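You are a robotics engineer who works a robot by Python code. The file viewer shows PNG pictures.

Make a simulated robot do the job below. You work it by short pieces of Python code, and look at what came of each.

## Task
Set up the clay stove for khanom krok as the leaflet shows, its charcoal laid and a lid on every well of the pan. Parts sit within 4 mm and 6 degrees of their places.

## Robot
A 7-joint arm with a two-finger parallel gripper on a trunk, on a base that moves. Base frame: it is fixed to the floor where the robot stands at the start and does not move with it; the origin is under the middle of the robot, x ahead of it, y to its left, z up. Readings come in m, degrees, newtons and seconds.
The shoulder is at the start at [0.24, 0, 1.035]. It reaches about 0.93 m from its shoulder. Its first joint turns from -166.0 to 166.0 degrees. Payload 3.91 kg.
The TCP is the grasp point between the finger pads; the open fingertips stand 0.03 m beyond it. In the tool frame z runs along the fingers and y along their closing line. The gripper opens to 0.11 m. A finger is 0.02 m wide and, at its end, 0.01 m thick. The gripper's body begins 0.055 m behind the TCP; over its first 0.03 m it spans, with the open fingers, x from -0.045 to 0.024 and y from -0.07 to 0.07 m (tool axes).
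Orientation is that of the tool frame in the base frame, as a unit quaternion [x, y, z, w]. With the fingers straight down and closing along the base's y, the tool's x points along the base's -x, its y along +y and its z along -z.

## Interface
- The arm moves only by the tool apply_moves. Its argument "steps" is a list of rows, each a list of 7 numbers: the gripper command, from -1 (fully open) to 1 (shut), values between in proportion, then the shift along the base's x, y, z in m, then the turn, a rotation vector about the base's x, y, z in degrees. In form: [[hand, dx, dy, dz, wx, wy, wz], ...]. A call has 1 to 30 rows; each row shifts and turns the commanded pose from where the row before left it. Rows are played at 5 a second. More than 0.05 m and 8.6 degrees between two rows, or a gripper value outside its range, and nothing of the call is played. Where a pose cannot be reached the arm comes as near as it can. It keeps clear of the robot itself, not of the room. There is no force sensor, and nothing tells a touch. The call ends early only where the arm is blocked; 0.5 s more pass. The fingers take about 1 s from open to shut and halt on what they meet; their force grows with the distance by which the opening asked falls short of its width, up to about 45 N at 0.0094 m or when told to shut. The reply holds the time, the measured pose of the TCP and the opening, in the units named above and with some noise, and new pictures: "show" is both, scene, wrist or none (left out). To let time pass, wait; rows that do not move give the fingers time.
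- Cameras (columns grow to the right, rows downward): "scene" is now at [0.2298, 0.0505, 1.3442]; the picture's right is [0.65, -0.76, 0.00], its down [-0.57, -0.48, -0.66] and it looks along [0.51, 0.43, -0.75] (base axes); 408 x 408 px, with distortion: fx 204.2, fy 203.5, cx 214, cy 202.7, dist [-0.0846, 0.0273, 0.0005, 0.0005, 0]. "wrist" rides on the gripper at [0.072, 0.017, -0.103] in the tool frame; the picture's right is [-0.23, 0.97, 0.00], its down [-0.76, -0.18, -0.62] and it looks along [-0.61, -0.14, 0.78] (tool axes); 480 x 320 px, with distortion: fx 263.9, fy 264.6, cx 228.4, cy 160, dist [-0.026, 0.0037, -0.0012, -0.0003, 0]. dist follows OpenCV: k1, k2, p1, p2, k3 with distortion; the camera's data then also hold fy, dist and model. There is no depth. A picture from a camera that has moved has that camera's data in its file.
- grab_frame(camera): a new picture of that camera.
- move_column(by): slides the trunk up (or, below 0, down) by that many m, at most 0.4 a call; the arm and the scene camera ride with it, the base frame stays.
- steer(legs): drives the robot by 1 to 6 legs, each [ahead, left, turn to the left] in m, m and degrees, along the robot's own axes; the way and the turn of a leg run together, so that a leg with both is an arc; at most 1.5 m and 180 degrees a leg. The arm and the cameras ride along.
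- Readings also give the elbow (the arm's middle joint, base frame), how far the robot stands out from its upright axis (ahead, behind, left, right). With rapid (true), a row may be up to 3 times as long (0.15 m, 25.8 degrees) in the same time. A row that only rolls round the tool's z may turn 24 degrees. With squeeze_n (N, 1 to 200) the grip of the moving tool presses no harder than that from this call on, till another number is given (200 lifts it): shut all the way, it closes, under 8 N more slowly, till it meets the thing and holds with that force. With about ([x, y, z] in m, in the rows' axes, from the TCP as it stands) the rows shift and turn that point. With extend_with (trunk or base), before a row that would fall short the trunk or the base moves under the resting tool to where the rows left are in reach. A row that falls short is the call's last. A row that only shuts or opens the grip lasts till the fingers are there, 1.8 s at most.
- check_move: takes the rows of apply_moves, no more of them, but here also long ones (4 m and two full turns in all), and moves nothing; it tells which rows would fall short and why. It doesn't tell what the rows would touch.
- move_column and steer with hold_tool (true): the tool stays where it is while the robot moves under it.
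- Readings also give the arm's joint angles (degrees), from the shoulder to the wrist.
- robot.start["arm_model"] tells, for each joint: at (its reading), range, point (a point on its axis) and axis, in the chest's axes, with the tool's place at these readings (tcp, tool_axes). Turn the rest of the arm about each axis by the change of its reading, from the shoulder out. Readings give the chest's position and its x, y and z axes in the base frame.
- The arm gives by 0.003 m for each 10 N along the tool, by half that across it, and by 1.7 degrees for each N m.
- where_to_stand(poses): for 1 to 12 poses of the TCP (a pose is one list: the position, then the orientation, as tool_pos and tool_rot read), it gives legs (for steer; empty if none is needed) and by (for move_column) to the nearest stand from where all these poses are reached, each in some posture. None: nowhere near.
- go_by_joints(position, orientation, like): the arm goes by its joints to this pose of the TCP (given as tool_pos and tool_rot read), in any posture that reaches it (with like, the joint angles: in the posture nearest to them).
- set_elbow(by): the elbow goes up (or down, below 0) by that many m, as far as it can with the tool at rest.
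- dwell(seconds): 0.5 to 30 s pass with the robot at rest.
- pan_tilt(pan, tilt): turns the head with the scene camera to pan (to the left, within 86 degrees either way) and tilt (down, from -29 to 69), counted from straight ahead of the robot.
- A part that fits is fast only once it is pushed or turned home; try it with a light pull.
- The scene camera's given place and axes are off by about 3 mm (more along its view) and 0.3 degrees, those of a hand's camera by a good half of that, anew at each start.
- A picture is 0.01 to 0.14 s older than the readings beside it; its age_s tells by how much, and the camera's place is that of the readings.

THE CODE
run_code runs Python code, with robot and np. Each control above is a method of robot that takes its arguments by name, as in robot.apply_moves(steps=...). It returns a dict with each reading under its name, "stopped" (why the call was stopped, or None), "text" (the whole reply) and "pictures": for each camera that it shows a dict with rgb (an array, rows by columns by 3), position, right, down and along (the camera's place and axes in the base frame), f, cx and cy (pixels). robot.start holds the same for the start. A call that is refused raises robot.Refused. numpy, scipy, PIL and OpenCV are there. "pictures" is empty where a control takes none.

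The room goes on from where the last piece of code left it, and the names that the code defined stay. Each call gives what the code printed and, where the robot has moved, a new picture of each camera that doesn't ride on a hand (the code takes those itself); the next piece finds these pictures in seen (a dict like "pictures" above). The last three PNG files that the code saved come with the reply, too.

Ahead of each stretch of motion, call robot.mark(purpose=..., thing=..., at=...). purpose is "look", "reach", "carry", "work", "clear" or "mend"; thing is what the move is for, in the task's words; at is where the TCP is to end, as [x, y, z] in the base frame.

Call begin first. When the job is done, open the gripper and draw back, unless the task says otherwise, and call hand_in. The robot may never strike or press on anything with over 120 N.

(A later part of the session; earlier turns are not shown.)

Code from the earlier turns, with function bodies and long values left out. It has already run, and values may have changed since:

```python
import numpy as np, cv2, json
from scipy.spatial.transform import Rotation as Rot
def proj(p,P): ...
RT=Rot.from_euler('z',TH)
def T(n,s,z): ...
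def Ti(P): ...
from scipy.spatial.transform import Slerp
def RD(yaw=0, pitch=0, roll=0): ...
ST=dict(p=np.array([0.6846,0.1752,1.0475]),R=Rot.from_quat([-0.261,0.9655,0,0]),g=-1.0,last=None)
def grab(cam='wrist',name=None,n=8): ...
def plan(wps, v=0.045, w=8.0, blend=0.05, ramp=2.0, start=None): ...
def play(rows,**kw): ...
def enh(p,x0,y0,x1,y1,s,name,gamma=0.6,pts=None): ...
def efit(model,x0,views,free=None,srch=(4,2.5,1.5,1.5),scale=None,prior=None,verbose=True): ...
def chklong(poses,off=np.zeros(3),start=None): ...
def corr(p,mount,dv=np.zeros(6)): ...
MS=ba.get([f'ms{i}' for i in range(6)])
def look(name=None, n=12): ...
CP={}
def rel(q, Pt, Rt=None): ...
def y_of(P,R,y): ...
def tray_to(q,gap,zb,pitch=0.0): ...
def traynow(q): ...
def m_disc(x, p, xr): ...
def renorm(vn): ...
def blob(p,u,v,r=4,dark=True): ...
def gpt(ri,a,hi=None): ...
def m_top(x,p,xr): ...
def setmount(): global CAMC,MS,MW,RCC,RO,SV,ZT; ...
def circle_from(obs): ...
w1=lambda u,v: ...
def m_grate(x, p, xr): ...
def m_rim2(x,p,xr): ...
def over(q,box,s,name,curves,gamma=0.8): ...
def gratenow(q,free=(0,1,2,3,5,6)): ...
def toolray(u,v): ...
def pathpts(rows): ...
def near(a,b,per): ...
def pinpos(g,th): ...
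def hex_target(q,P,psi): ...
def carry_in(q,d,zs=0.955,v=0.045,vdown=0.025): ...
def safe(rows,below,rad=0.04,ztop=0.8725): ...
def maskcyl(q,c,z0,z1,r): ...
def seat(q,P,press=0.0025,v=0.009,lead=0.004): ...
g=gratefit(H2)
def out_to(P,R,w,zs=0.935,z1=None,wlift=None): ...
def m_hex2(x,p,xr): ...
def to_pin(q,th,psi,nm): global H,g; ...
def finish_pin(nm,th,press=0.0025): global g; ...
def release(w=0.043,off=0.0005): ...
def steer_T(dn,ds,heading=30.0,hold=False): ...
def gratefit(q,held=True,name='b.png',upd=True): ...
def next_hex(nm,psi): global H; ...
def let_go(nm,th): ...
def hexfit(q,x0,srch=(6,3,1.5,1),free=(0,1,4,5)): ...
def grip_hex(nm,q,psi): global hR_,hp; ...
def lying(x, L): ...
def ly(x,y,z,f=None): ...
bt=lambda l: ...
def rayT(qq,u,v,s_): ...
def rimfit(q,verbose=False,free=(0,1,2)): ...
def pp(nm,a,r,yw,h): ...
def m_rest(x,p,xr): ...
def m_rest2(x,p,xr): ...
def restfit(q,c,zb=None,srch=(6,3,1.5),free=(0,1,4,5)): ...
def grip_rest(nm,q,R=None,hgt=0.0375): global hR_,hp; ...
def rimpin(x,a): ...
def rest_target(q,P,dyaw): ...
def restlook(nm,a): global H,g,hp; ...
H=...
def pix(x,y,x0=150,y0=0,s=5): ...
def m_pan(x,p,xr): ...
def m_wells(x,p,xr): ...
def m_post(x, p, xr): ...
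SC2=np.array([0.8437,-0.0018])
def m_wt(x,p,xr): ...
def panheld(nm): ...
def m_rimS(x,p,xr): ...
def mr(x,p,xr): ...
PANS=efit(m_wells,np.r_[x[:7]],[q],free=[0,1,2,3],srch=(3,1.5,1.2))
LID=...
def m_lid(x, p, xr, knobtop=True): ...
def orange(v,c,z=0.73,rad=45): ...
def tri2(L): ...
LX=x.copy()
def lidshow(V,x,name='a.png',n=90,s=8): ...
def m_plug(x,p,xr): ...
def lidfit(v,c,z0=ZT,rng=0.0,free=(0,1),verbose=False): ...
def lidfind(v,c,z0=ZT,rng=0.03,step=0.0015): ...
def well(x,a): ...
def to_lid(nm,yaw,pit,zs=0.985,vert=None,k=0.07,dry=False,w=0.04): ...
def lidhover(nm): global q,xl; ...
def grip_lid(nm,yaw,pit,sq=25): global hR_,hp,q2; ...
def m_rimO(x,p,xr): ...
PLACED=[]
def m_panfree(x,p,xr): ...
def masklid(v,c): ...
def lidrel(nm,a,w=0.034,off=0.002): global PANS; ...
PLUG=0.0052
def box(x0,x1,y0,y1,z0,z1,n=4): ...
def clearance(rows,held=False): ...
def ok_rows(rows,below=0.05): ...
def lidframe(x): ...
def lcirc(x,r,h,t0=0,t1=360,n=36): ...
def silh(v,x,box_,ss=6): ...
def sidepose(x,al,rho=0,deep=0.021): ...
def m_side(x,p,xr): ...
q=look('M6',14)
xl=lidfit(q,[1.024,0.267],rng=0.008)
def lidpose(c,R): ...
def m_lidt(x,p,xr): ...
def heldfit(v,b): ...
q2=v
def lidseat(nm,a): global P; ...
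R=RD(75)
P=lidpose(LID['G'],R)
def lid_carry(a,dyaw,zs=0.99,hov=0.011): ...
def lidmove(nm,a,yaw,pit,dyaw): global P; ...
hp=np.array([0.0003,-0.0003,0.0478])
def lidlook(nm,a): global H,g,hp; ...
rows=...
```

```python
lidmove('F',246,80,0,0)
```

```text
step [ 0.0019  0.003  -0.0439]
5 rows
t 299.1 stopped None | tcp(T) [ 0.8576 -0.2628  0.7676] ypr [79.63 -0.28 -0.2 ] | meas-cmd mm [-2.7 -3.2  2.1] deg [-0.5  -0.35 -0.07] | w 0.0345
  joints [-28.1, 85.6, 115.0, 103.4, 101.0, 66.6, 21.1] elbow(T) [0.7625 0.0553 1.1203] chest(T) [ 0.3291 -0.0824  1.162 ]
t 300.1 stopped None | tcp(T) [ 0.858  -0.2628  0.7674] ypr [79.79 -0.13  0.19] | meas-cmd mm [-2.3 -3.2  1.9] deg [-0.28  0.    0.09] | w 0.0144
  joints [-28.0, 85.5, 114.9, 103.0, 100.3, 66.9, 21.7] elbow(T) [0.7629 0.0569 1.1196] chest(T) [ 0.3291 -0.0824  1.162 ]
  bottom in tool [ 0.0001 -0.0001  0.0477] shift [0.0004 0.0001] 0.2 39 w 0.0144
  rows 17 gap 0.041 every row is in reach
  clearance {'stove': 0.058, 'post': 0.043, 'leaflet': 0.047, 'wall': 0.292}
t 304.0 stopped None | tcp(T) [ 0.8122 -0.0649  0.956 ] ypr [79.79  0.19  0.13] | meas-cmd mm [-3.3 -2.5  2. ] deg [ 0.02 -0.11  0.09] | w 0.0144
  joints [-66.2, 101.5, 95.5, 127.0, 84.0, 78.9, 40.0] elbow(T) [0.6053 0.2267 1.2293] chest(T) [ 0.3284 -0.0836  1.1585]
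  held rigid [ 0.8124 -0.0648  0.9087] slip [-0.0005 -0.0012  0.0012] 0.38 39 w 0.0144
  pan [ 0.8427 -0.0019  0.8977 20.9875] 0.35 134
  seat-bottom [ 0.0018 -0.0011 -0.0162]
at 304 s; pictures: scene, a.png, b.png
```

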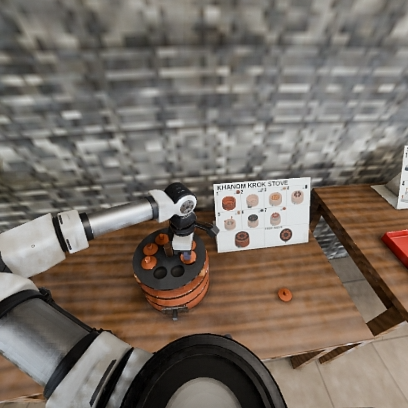

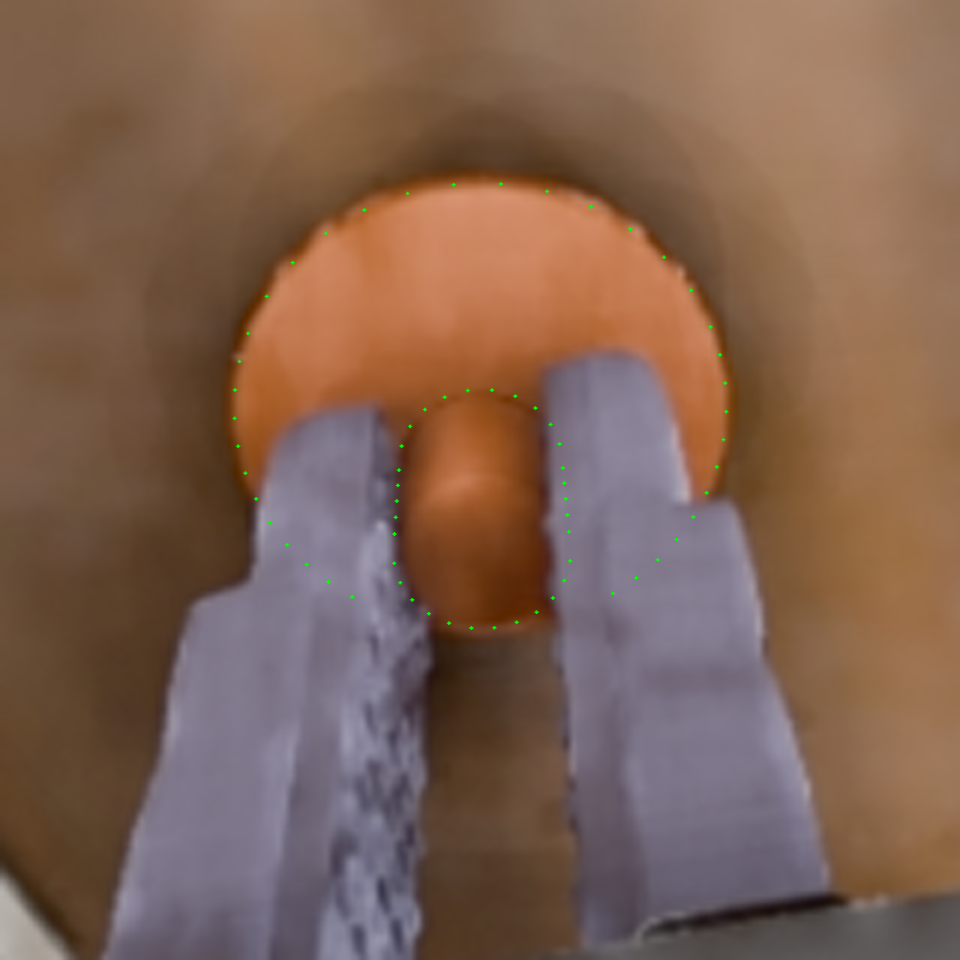

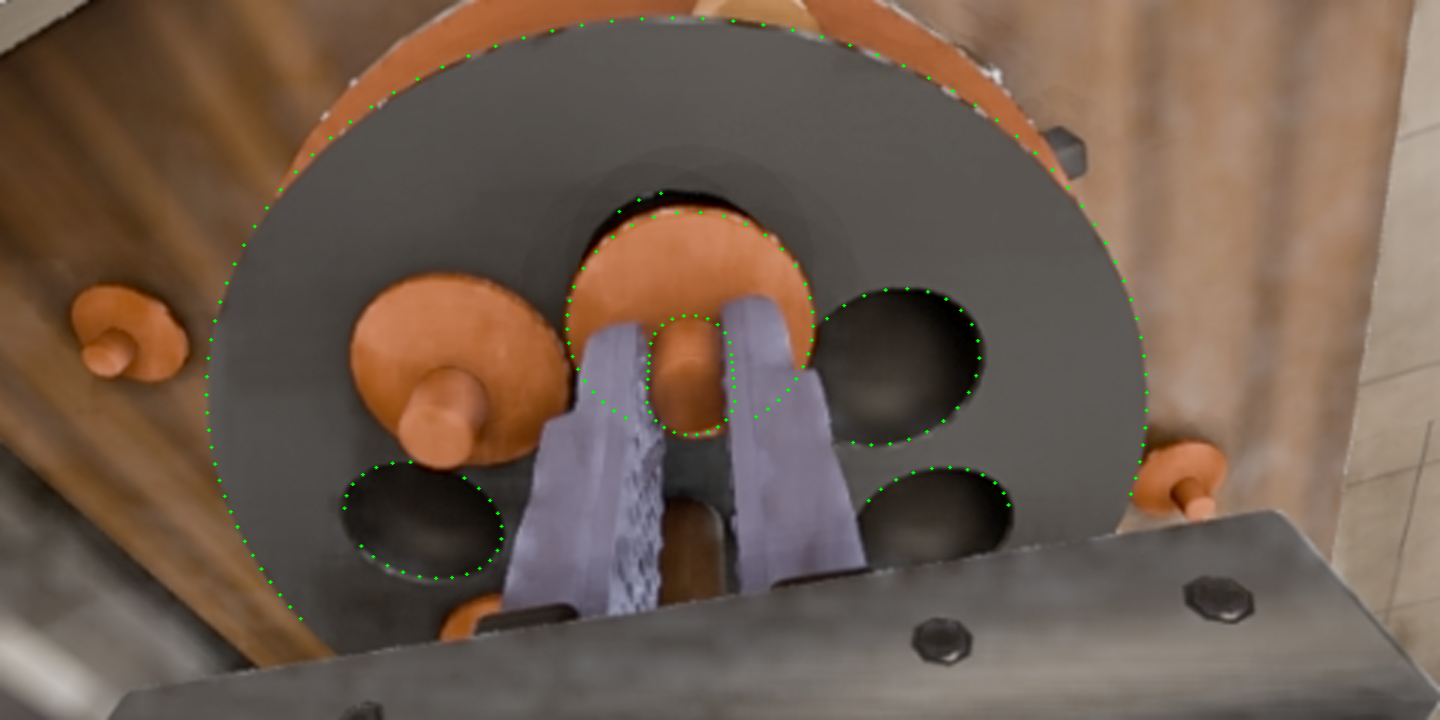

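```python
if lidseat('F',246):
    rows,Pn=to_lid('H',65,0,zs=0.99,w=0.034)
    if ok_rows(rows,0.03):
        robot.mark(purpose='reach',thing='lid',at=[float(v) for v in Pn])
        play(rows);lidhover('H')
```

```text
offset [ 0.0018 -0.0011 -0.0162]
5 rows
t 305.3 stopped None | tcp(T) [ 0.8153 -0.0663  0.94  ] ypr [79.79  0.19  0.13] | meas-cmd mm [-2.  -2.9  3.4] deg [ 0.02 -0.11  0.09] | w 0.0144
  joints [-65.2, 100.4, 97.6, 126.5, 86.0, 77.9, 39.6] elbow(T) [0.6102 0.2225 1.2183] chest(T) [ 0.3283 -0.0836  1.1586]
  held rigid [ 0.8152 -0.0665  0.8928] slip [-0.0002 -0.0003  0.0011] 0.19 37 w 0.0144
  pan [ 0.8428 -0.0017  0.8974 20.9875] 0.24 108
  seat-bottom [-0.0009  0.0008 -0.0005]
t 306.0 stopped None | tcp(T) [ 0.8152 -0.0664  0.9399] ypr [79.79  0.09  0.07] | meas-cmd mm [-2.1 -2.9  1.9] deg [-0.08 -0.16  0.09] | w 0.0345
  joints [-65.2, 100.4, 97.6, 126.5, 85.9, 77.8, 39.6] elbow(T) [0.6093 0.2213 1.2168] chest(T) [ 0.3284 -0.0836  1.1585]
  free lid - seat [ 0.0006 -0.001   0.0015] 0.26 pan [ 0.8429 -0.0019  0.8974] 90
  rows 14 gap 0.053 every row is in reach
  clearance {'stove': 0.069, 'post': 0.043, 'leaflet': 0.189, 'wall': 0.335}
t 309.2 stopped None | tcp(T) [ 0.7161 -0.4009  0.8118] ypr [65.03 -0.09 -0.24] | meas-cmd mm [-1.1 -0.8  2.4] deg [-0.18 -0.18  0.03] | w 0.0345
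  joints [-8.3, 88.3, 111.1, 114.2, 100.8, 71.4, 6.6] elbow(T) [ 0.7898 -0.0641  1.1356] chest(T) [ 0.3278 -0.0828  1.1592]
  lid [ 0.7173 -0.4006] moved [ 0.0001 -0.0004] 0.3 64
at 309 s; pictures: scene, b.png, c.png, a.png
```

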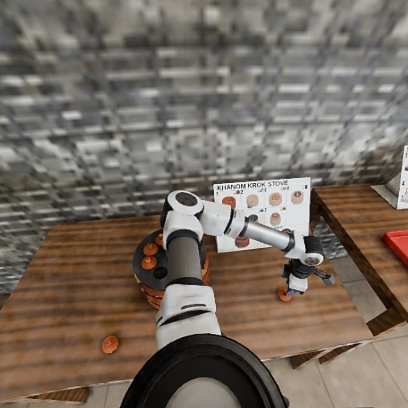

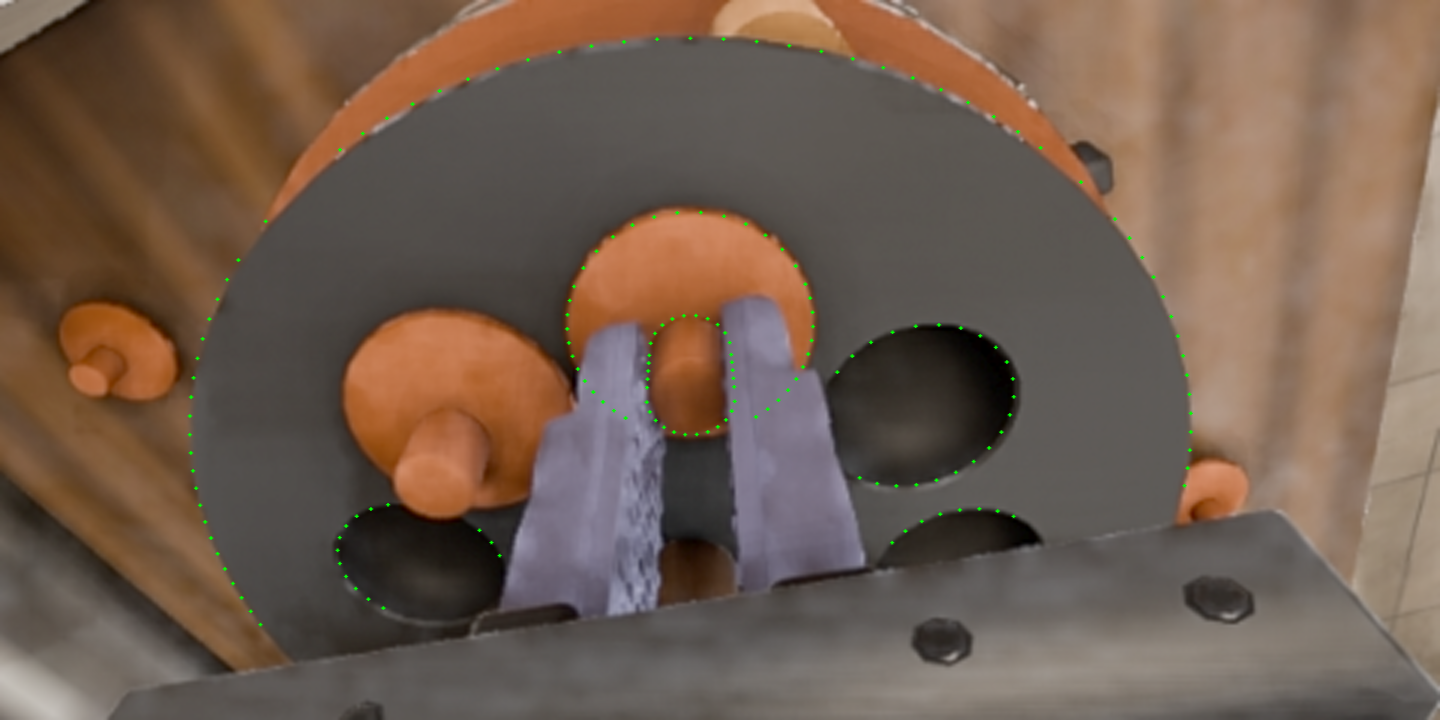

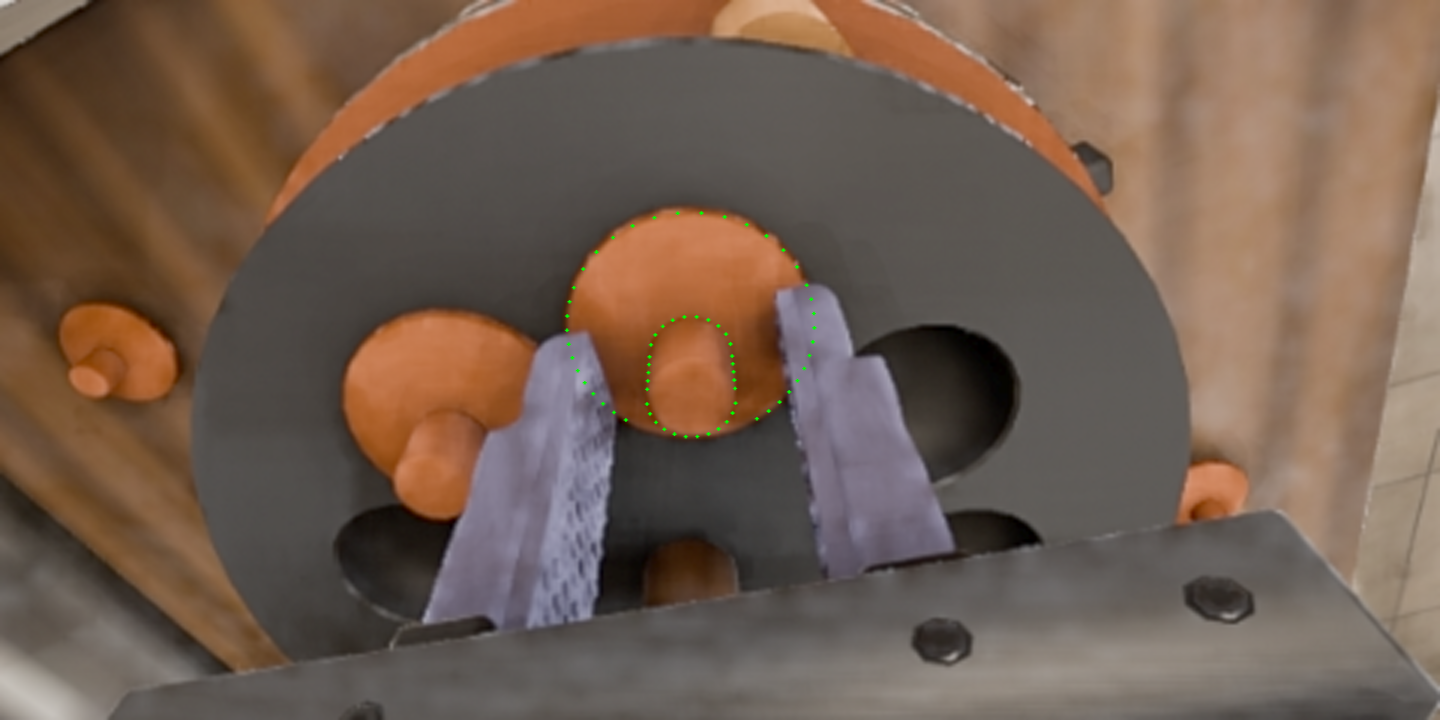

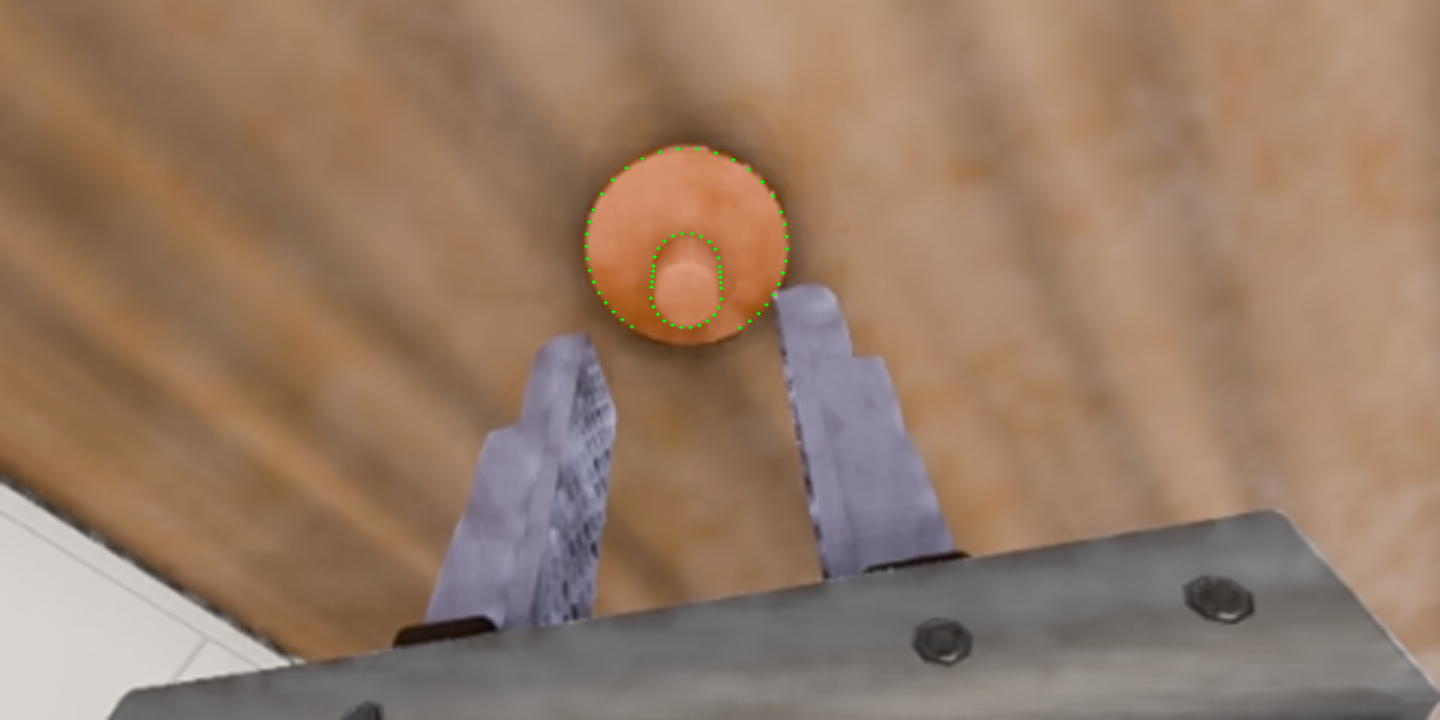

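```python
lidmove('H',201,65,0,0)
```

```text
step [ 0.0016  0.0002 -0.0441]
5 rows
t 310.6 stopped None | tcp(T) [ 0.7181 -0.4013  0.7679] ypr [64.94 -0.18 -0.32] | meas-cmd mm [-0.6 -1.4  2.6] deg [-0.49 -0.35 -0.09] | w 0.0345
  joints [-6.9, 84.7, 115.1, 110.5, 104.8, 68.5, 7.0] elbow(T) [ 0.7896 -0.0739  1.1135] chest(T) [ 0.3279 -0.0827  1.1591]
t 311.4 stopped None | tcp(T) [ 0.7183 -0.4019  0.768 ] ypr [64.94  0.01  0.16] | meas-cmd mm [-0.5 -1.9  2.7] deg [-0.12  0.01 -0.09] | w 0.0146
  joints [-6.7, 84.7, 115.0, 110.1, 104.3, 68.7, 7.4] elbow(T) [ 0.7867 -0.0749  1.1112] chest(T) [ 0.3277 -0.0828  1.1592]
  bottom in tool [-0.0014 -0.0001  0.048 ] shift [ 0.0011 -0.0005] 0.24 32 w 0.0146
  rows 20 gap 0.041 every row is in reach
  clearance {'stove': 0.081, 'post': 0.03, 'leaflet': 0.169, 'wall': 0.366}
t 315.8 stopped None | tcp(T) [ 0.7759 -0.0282  0.9572] ypr [64.94  0.01  0.16] | meas-cmd mm [-1.4 -3.1  3.4] deg [-0.12  0.01 -0.09] | w 0.0146
  joints [-75.6, 99.6, 93.4, 132.9, 85.2, 81.0, 58.1] elbow(T) [0.5557 0.252  1.2181] chest(T) [ 0.3286 -0.0824  1.1583]
  held rigid [ 0.777  -0.0273  0.9094] slip [-0.0008 -0.0011  0.001 ] 0.27 31 w 0.0146
  pan [ 0.8433 -0.002   0.8975 20.9875] 0.32 105
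  seat-bottom [ 0.0008  0.0002 -0.0171]
at 316 s; pictures: scene, a.png, b.png
```

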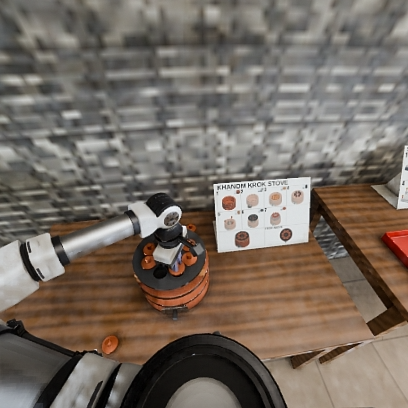

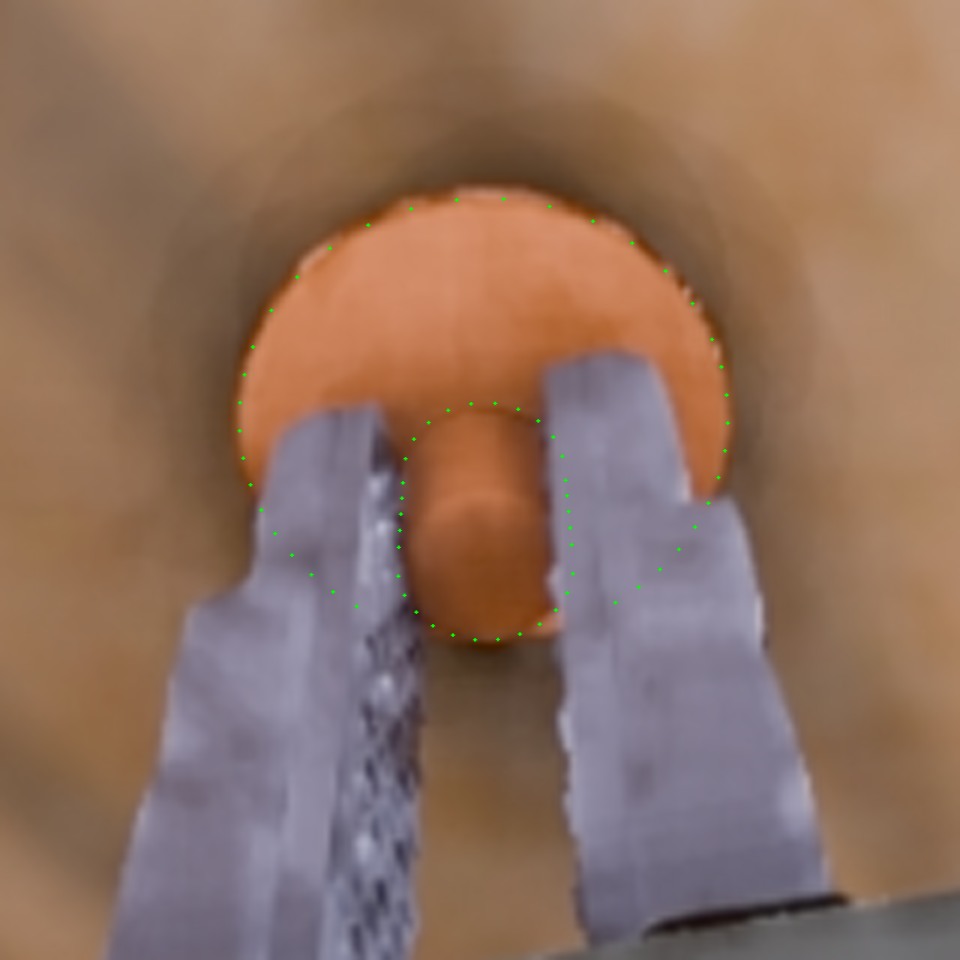

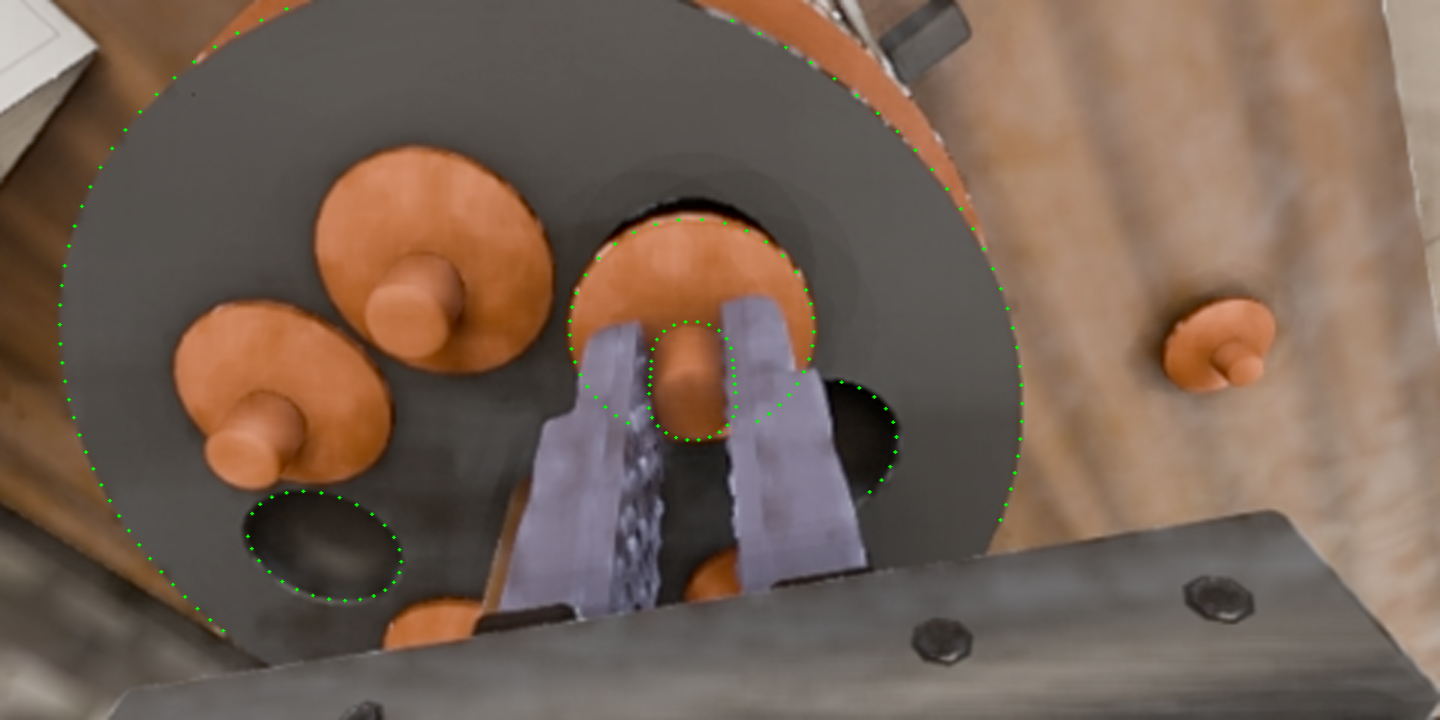

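```python
if lidseat('H',201):
    rows,Pn=to_lid('E',85,0,zs=0.99,w=0.034)
    chklong([(ST['p']+[0,0,0.05],ST['R']),(Pn+[0,0,0.2],RD(85)),(Pn,RD(85))])
    if ok_rows(rows,0.03):
        robot.mark(purpose='reach',thing='lid',at=[float(v) for v in Pn])
        play(rows);lidhover('E')
```

```text
offset [ 0.0008  0.0002 -0.0171]
5 rows
t 316.9 stopped None | tcp(T) [ 0.7763 -0.0278  0.9414] ypr [64.94  0.08  0.08] | meas-cmd mm [-1.8 -2.7  5.9] deg [-0.09 -0.1  -0.09] | w 0.0146
  joints [-75.2, 97.3, 96.0, 132.8, 88.7, 80.8, 57.6] elbow(T) [0.5563 0.2531 1.2037] chest(T) [ 0.3279 -0.0811  1.1617]
  held rigid [ 0.7768 -0.0261  0.8938] slip [-0.0001 -0.      0.0005] 0.22 36 w 0.0146
  pan [ 0.8431 -0.0009  0.8984 20.9875] 0.22 87
  seat-bottom [ 0.0008  0.0001 -0.0006]
t 317.8 stopped None | tcp(T) [ 0.7767 -0.0265  0.9412] ypr [64.94  0.08  0.08] | meas-cmd mm [-1.4 -1.5  3.2] deg [-0.09 -0.1  -0.09] | w 0.0344
  joints [-75.4, 97.3, 96.0, 132.8, 88.6, 80.8, 57.7] elbow(T) [0.553  0.2524 1.2023] chest(T) [ 0.3281 -0.081   1.1615]
  free lid - seat [-0.001   0.0002  0.0018] 0.37 pan [ 0.8431 -0.0011  0.8983] 88
would fall short: row 3 (row 3: the arm would meet the robot's body; short by 0.17 m and 0.0 degrees; another posture of the arm reaches the last pose; with extend_with the robot looks for a place from which the rows are in reach)
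  rows 13 gap 0.054 every row is in reach
  clearance {'stove': 0.069, 'post': 0.028, 'leaflet': 0.239, 'wall': 0.365}
t 320.8 stopped None | tcp(T) [0.6409 0.2122 0.8119] ypr [85.16 -0.04 -0.16] | meas-cmd mm [-2.2 -1.5  2.5] deg [-0.05 -0.15  0.16] | w 0.0344
  joints [-116.5, 88.0, 113.1, 125.9, 105.7, 72.6, 82.1] elbow(T) [0.3002 0.2522 1.132 ] chest(T) [ 0.3291 -0.0824  1.1593]
  lid [0.642 0.214] moved [-0.0011  0.0003] 0.35 65
at 321 s; pictures: scene, b.png, c.png, a.png
```

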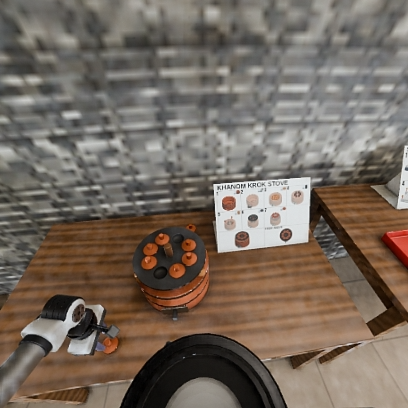

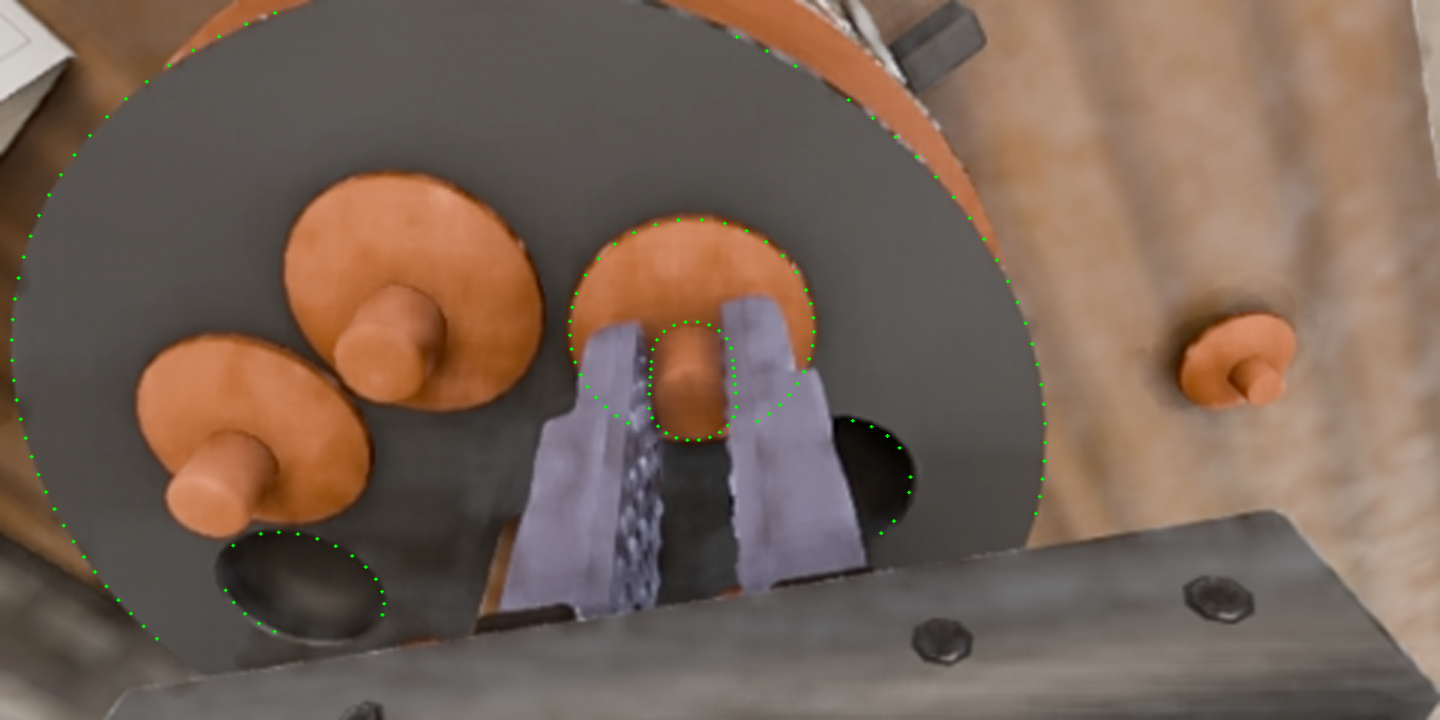

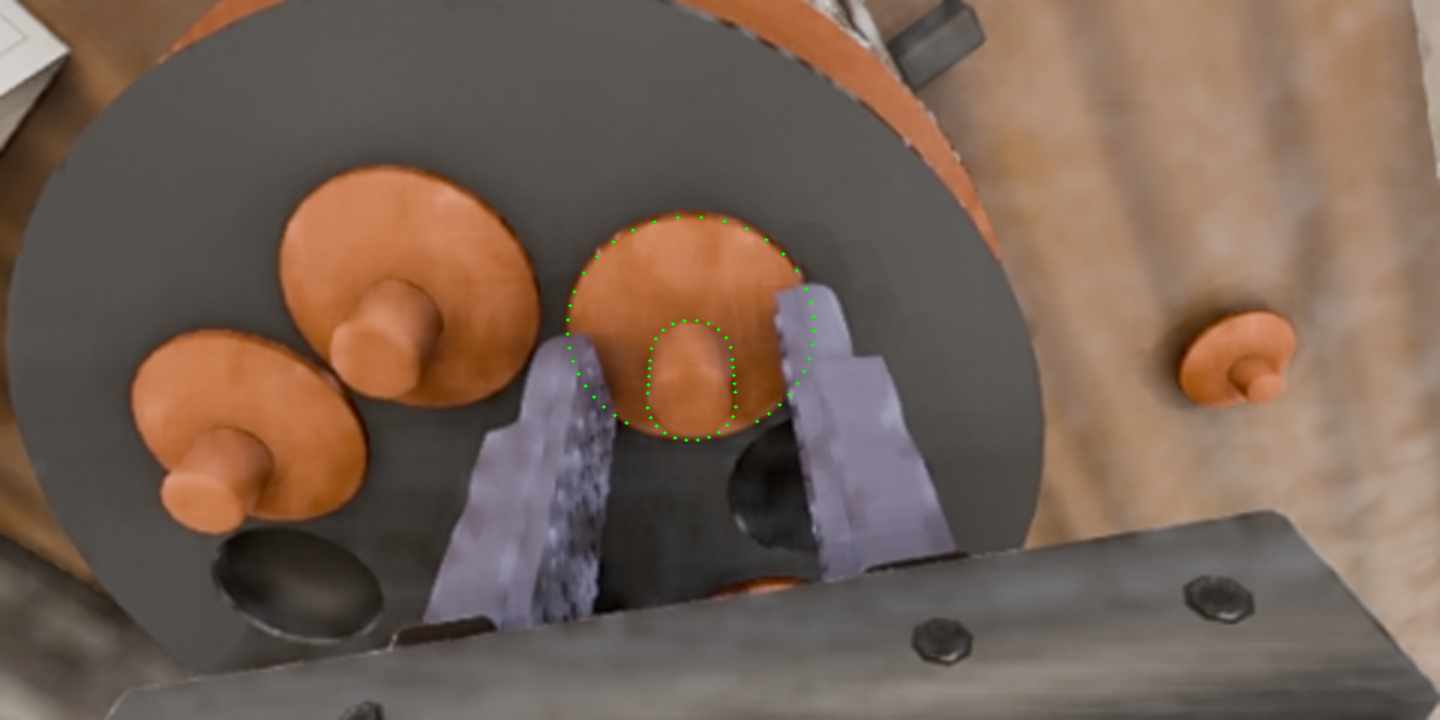

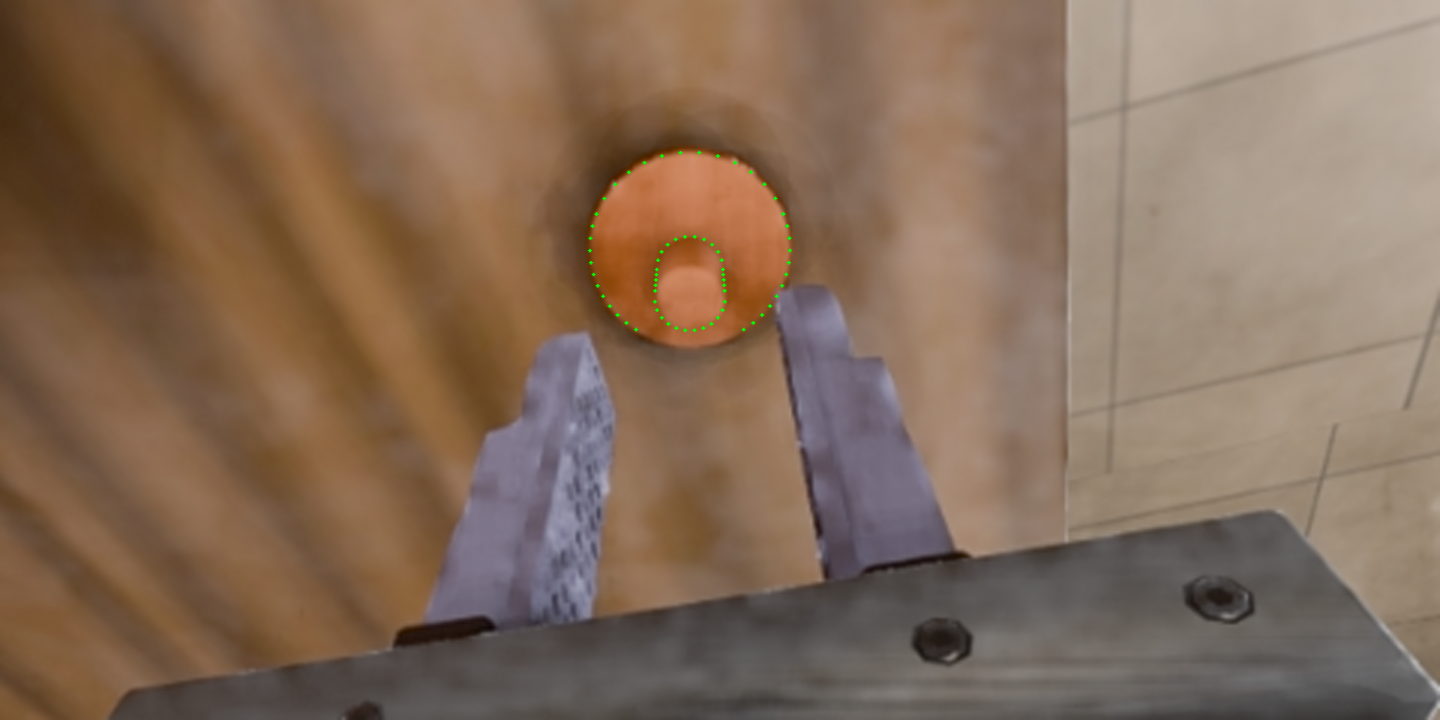

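```python
s=corr(grab('scene','sc_six',24),MS);enh(s,115,210,235,335,9,'c.png',0.8)
R=RD(85);d=rel(q,lidpose(xl,R),R)
r1=plan([dict(**d)],v=0.02);print(robot.check_move(steps=r1)['text'])
q2=dict(tp=q['tp'],tR=q['tR']);hp=np.array([0,0,0.0478]);hR_=R.inv()*RT
sv=dict(ST);dd=rest_target(q2,well(PANS,156)+[0,0,0.011],0)
ST['p']=d['p'];ST['R']=d['R'];q2=dict(tp=lidpose(xl,R),tR=R);r2,_=lid_carry(156,0);ST.update(sv)
print(len(r1),len(r2),robot.check_move(steps=r1+r2)['text'])
```

```text
every row is in reach
5 17 every row is in reach
at 321 s; pictures: scene, c.png
```

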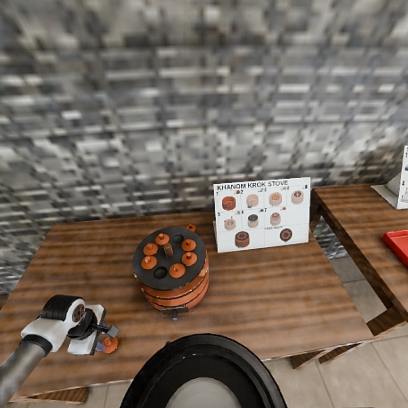

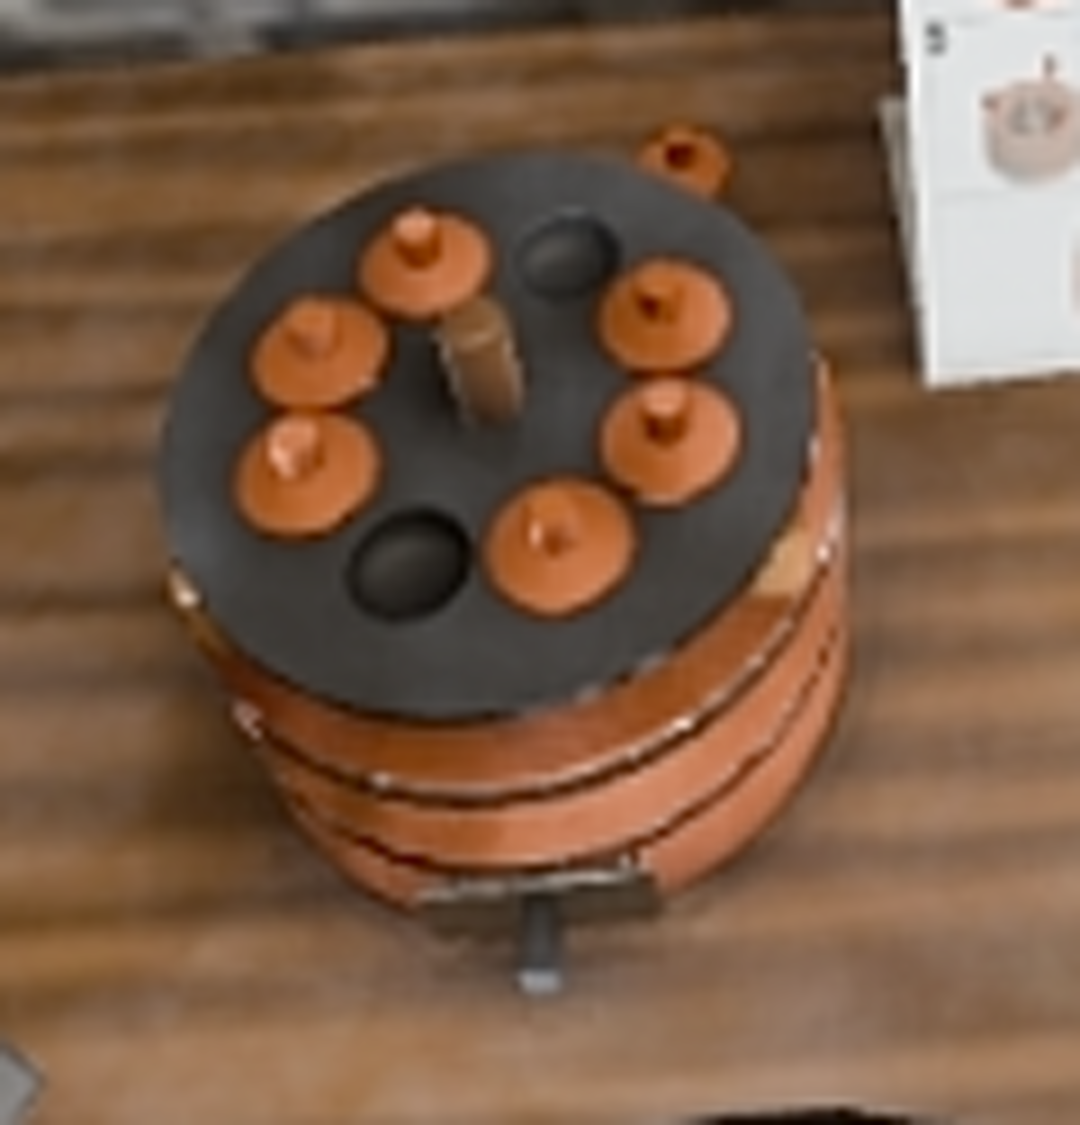

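```python
for k in('Fc','Gc'):
    x=lidfit(CP[k],LID['D'],rng=0.008);print(k,x[:2],lidfit.med,lidfit.n)
LID['D']=x[:2].copy()
def pose_clear(P,R):
    sv=dict(ST);ST['p']=P+[0,0,0.2];ST['R']=R
    import io,contextlib;f=io.StringIO()
    with contextlib.redirect_stdout(f): clearance([[0,0,0,-0.025,0,0,0]]*8)
    ST.update(sv);return f.getvalue().strip()
for yaw in(-20,-10,0,10,20,30,45,60,90,135,160,180,200,250,270):
    for lean in(0,8):
        R=Rot.from_rotvec(T(-np.radians(lean),0,0))*RD(yaw);print(yaw,lean,Ti(R.apply([0,0,1])).round(2),pose_clear(lidpose(LID['D'],R),R))
v=CP['R1d'];enh(v,0,20,160,220,5,'a.png',0.7,proj(v,[T(n,s_,z) for s_ in(-0.165,-0.18) for n,z in[(0.945,0.72),(1.015,0.855),(1.085,0.99),(1.05,0.72),(1.15,0.72)]]))
print(ST['last']["joints allow a turn about the tool's z of"])
```

```text
Fc [ 1.0941 -0.0761] 0.18856031937445922 65
Gc [ 1.0953 -0.0758] 0.19845674347302555 66
-20 0 [ 0.  0. -1.] clearance {'stove': 0.022, 'post': 0.143, 'leaflet': 0.003, 'wall': 0.057}
-20 8 [-0.   -0.14 -0.99] clearance {'stove': 0.015, 'post': 0.135, 'leaflet': 0.02, 'wall': 0.057}
-10 0 [ 0.  0. -1.] clearance {'stove': 0.021, 'post': 0.142, 'leaflet': 0.01, 'wall': 0.066}
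-10 8 [ 0.   -0.14 -0.99] clearance {'stove': 0.017, 'post': 0.138, 'leaflet': 0.024, 'wall': 0.066}
0 0 [ 0.  0. -1.] clearance {'stove': 0.013, 'post': 0.134, 'leaflet': 0.019, 'wall': 0.078}
0 8 [-0.   -0.14 -0.99] clearance {'stove': 0.012, 'post': 0.133, 'leaflet': 0.031, 'wall': 0.078}
10 0 [ 0.  0. -1.] clearance {'stove': 0.009, 'post': 0.13, 'leaflet': 0.012, 'wall': 0.066}
10 8 [ 0.   -0.14 -0.99] clearance {'stove': 0.005, 'post': 0.125, 'leaflet': 0.028, 'wall': 0.066}
20 0 [ 0.  0. -1.] clearance {'stove': 0.012, 'post': 0.133, 'leaflet': 0.006, 'wall': 0.057}
20 8 [-0.   -0.14 -0.99] clearance {'stove': 0.005, 'post': 0.124, 'leaflet': 0.023, 'wall': 0.057}
30 0 [ 0.  0. -1.] clearance {'stove': 0.021, 'post': 0.142, 'leaflet': 0.004, 'wall': 0.051}
30 8 [-0.   -0.14 -0.99] clearance {'stove': 0.011, 'post': 0.13, 'leaflet': 0.02, 'wall': 0.051}
45 0 [ 0.  0. -1.] clearance {'stove': 0.043, 'post': 0.164, 'leaflet': -0.004, 'wall': 0.046}
45 8 [-0.   -0.14 -0.99] clearance {'stove': 0.031, 'post': 0.149, 'leaflet': 0.011, 'wall': 0.046}
60 0 [ 0.  0. -1.] clearance {'stove': 0.052, 'post': 0.173, 'leaflet': -0.016, 'wall': 0.047}
60 8 [-0.   -0.14 -0.99] clearance {'stove': 0.046, 'post': 0.163, 'leaflet': -0.001, 'wall': 0.047}
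90 0 [ 0.  0. -1.] clearance {'stove': 0.049, 'post': 0.17, 'leaflet': -0.018, 'wall': 0.068}
90 8 [-0.   -0.14 -0.99] clearance {'stove': 0.049, 'post': 0.17, 'leaflet': -0.002, 'wall': 0.068}
135 0 [ 0.  0. -1.] clearance {'stove': 0.046, 'post': 0.167, 'leaflet': -0.025, 'wall': 0.044}
135 8 [-0.   -0.14 -0.99] clearance {'stove': 0.04, 'post': 0.157, 'leaflet': -0.01, 'wall': 0.044}
160 0 [ 0.  0. -1.] clearance {'stove': 0.069, 'post': 0.19, 'leaflet': 0.001, 'wall': 0.029}
160 8 [ 0.   -0.14 -0.99] clearance {'stove': 0.063, 'post': 0.181, 'leaflet': 0.016, 'wall': 0.029}
180 0 [ 0.  0. -1.] clearance {'stove': 0.059, 'post': 0.18, 'leaflet': 0.019, 'wall': 0.031}
180 8 [ 0.   -0.14 -0.99] clearance {'stove': 0.059, 'post': 0.18, 'leaflet': 0.031, 'wall': 0.031}
200 0 [ 0.  0. -1.] clearance {'stove': 0.041, 'post': 0.162, 'leaflet': 0.003, 'wall': 0.018}
200 8 [-0.   -0.14 -0.99] clearance {'stove': 0.039, 'post': 0.159, 'leaflet': 0.02, 'wall': 0.018}
250 0 [ 0.  0. -1.] clearance {'stove': 0.059, 'post': 0.18, 'leaflet': 0.009, 'wall': 0.049}
250 8 [-0.   -0.14 -0.99] clearance {'stove': 0.054, 'post': 0.171, 'leaflet': 0.025, 'wall': 0.049}
270 0 [ 0.  0. -1.] clearance {'stove': 0.05, 'post': 0.171, 'leaflet': 0.029, 'wall': 0.068}
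270 8 [-0.   -0.14 -0.99] clearance {'stove': 0.049, 'post': 0.17, 'leaflet': 0.046, 'wall': 0.068}
[90.0, -10.0]
at 321 s; pictures: a.png
```

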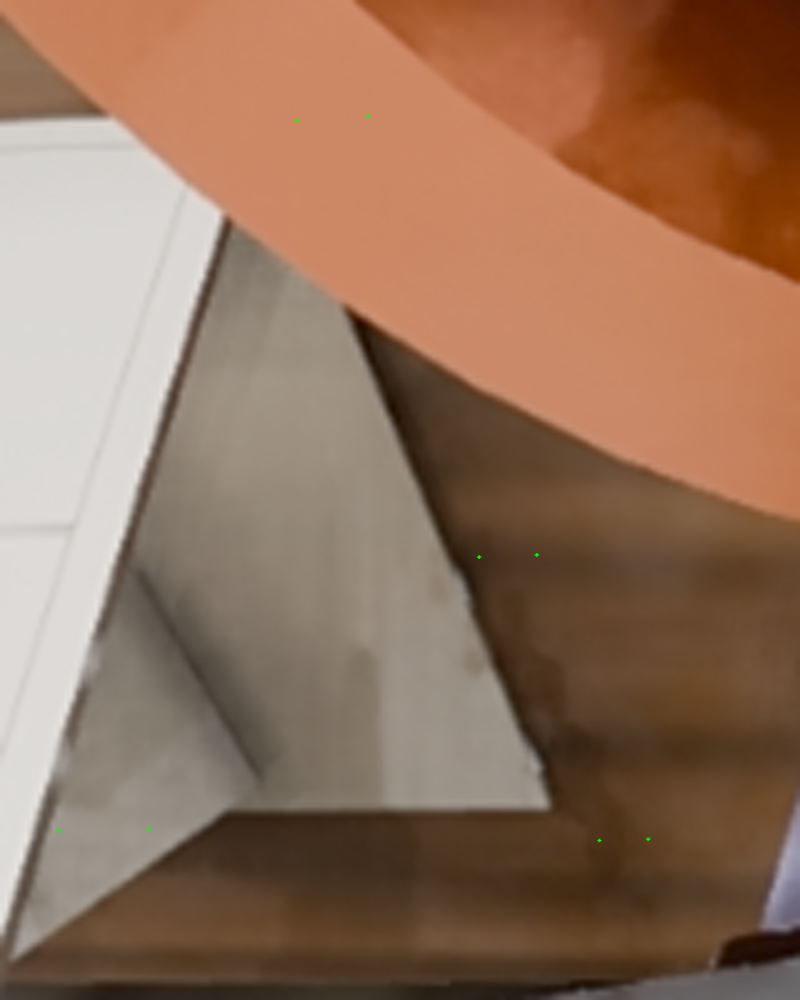

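```python
lidfit.med=0.3;lidfit.n=60
lidmove('E',156,85,0,-5)
```

```text
step [ 0.0009  0.002  -0.0444]
5 rows
t 322.2 stopped None | tcp(T) [0.6413 0.2152 0.7679] ypr [84.75  0.03 -0.25] | meas-cmd mm [-2.6 -0.5  2.9] deg [-0.01 -0.41 -0.06] | w 0.0344
  joints [-115.2, 84.5, 117.7, 122.2, 110.4, 69.8, 82.9] elbow(T) [0.3062 0.252  1.1089] chest(T) [ 0.3284 -0.0821  1.1579]
t 323.2 stopped None | tcp(T) [0.6413 0.2152 0.7681] ypr [84.75  0.03 -0.25] | meas-cmd mm [-2.6 -0.5  3.1] deg [-0.01 -0.41 -0.06] | w 0.0144
  joints [-115.2, 84.6, 117.7, 122.2, 110.4, 69.9, 82.9] elbow(T) [0.3062 0.252  1.1089] chest(T) [ 0.3284 -0.0821  1.1579]
  bottom in tool [0.0005 0.0002 0.0487] shift [-0.0003  0.0001] 0.3 47 w 0.0144
  rows 17 gap 0.041 every row is in reach
  clearance {'stove': 0.077, 'post': 0.023, 'leaflet': 0.268, 'wall': 0.372}
t 327.0 stopped None | tcp(T) [0.7776 0.0268 0.9557] ypr [79.95 -0.03 -0.16] | meas-cmd mm [-3.1 -2.   2.3] deg [-0.08 -0.3   0.14] | w 0.0144
  joints [-82.7, 99.4, 94.6, 130.3, 85.9, 80.3, 52.7] elbow(T) [0.5111 0.2643 1.2169] chest(T) [ 0.3293 -0.082   1.1626]
  held rigid [0.7786 0.0262 0.9077] slip [-0.0003 -0.0005  0.0012] 0.24 40 w 0.0144
  pan [ 0.8427 -0.0013  0.8973 20.9875] 0.17 55
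  seat-bottom [ 0.      0.001  -0.0156]
at 327 s; pictures: scene, a.png, b.png
```

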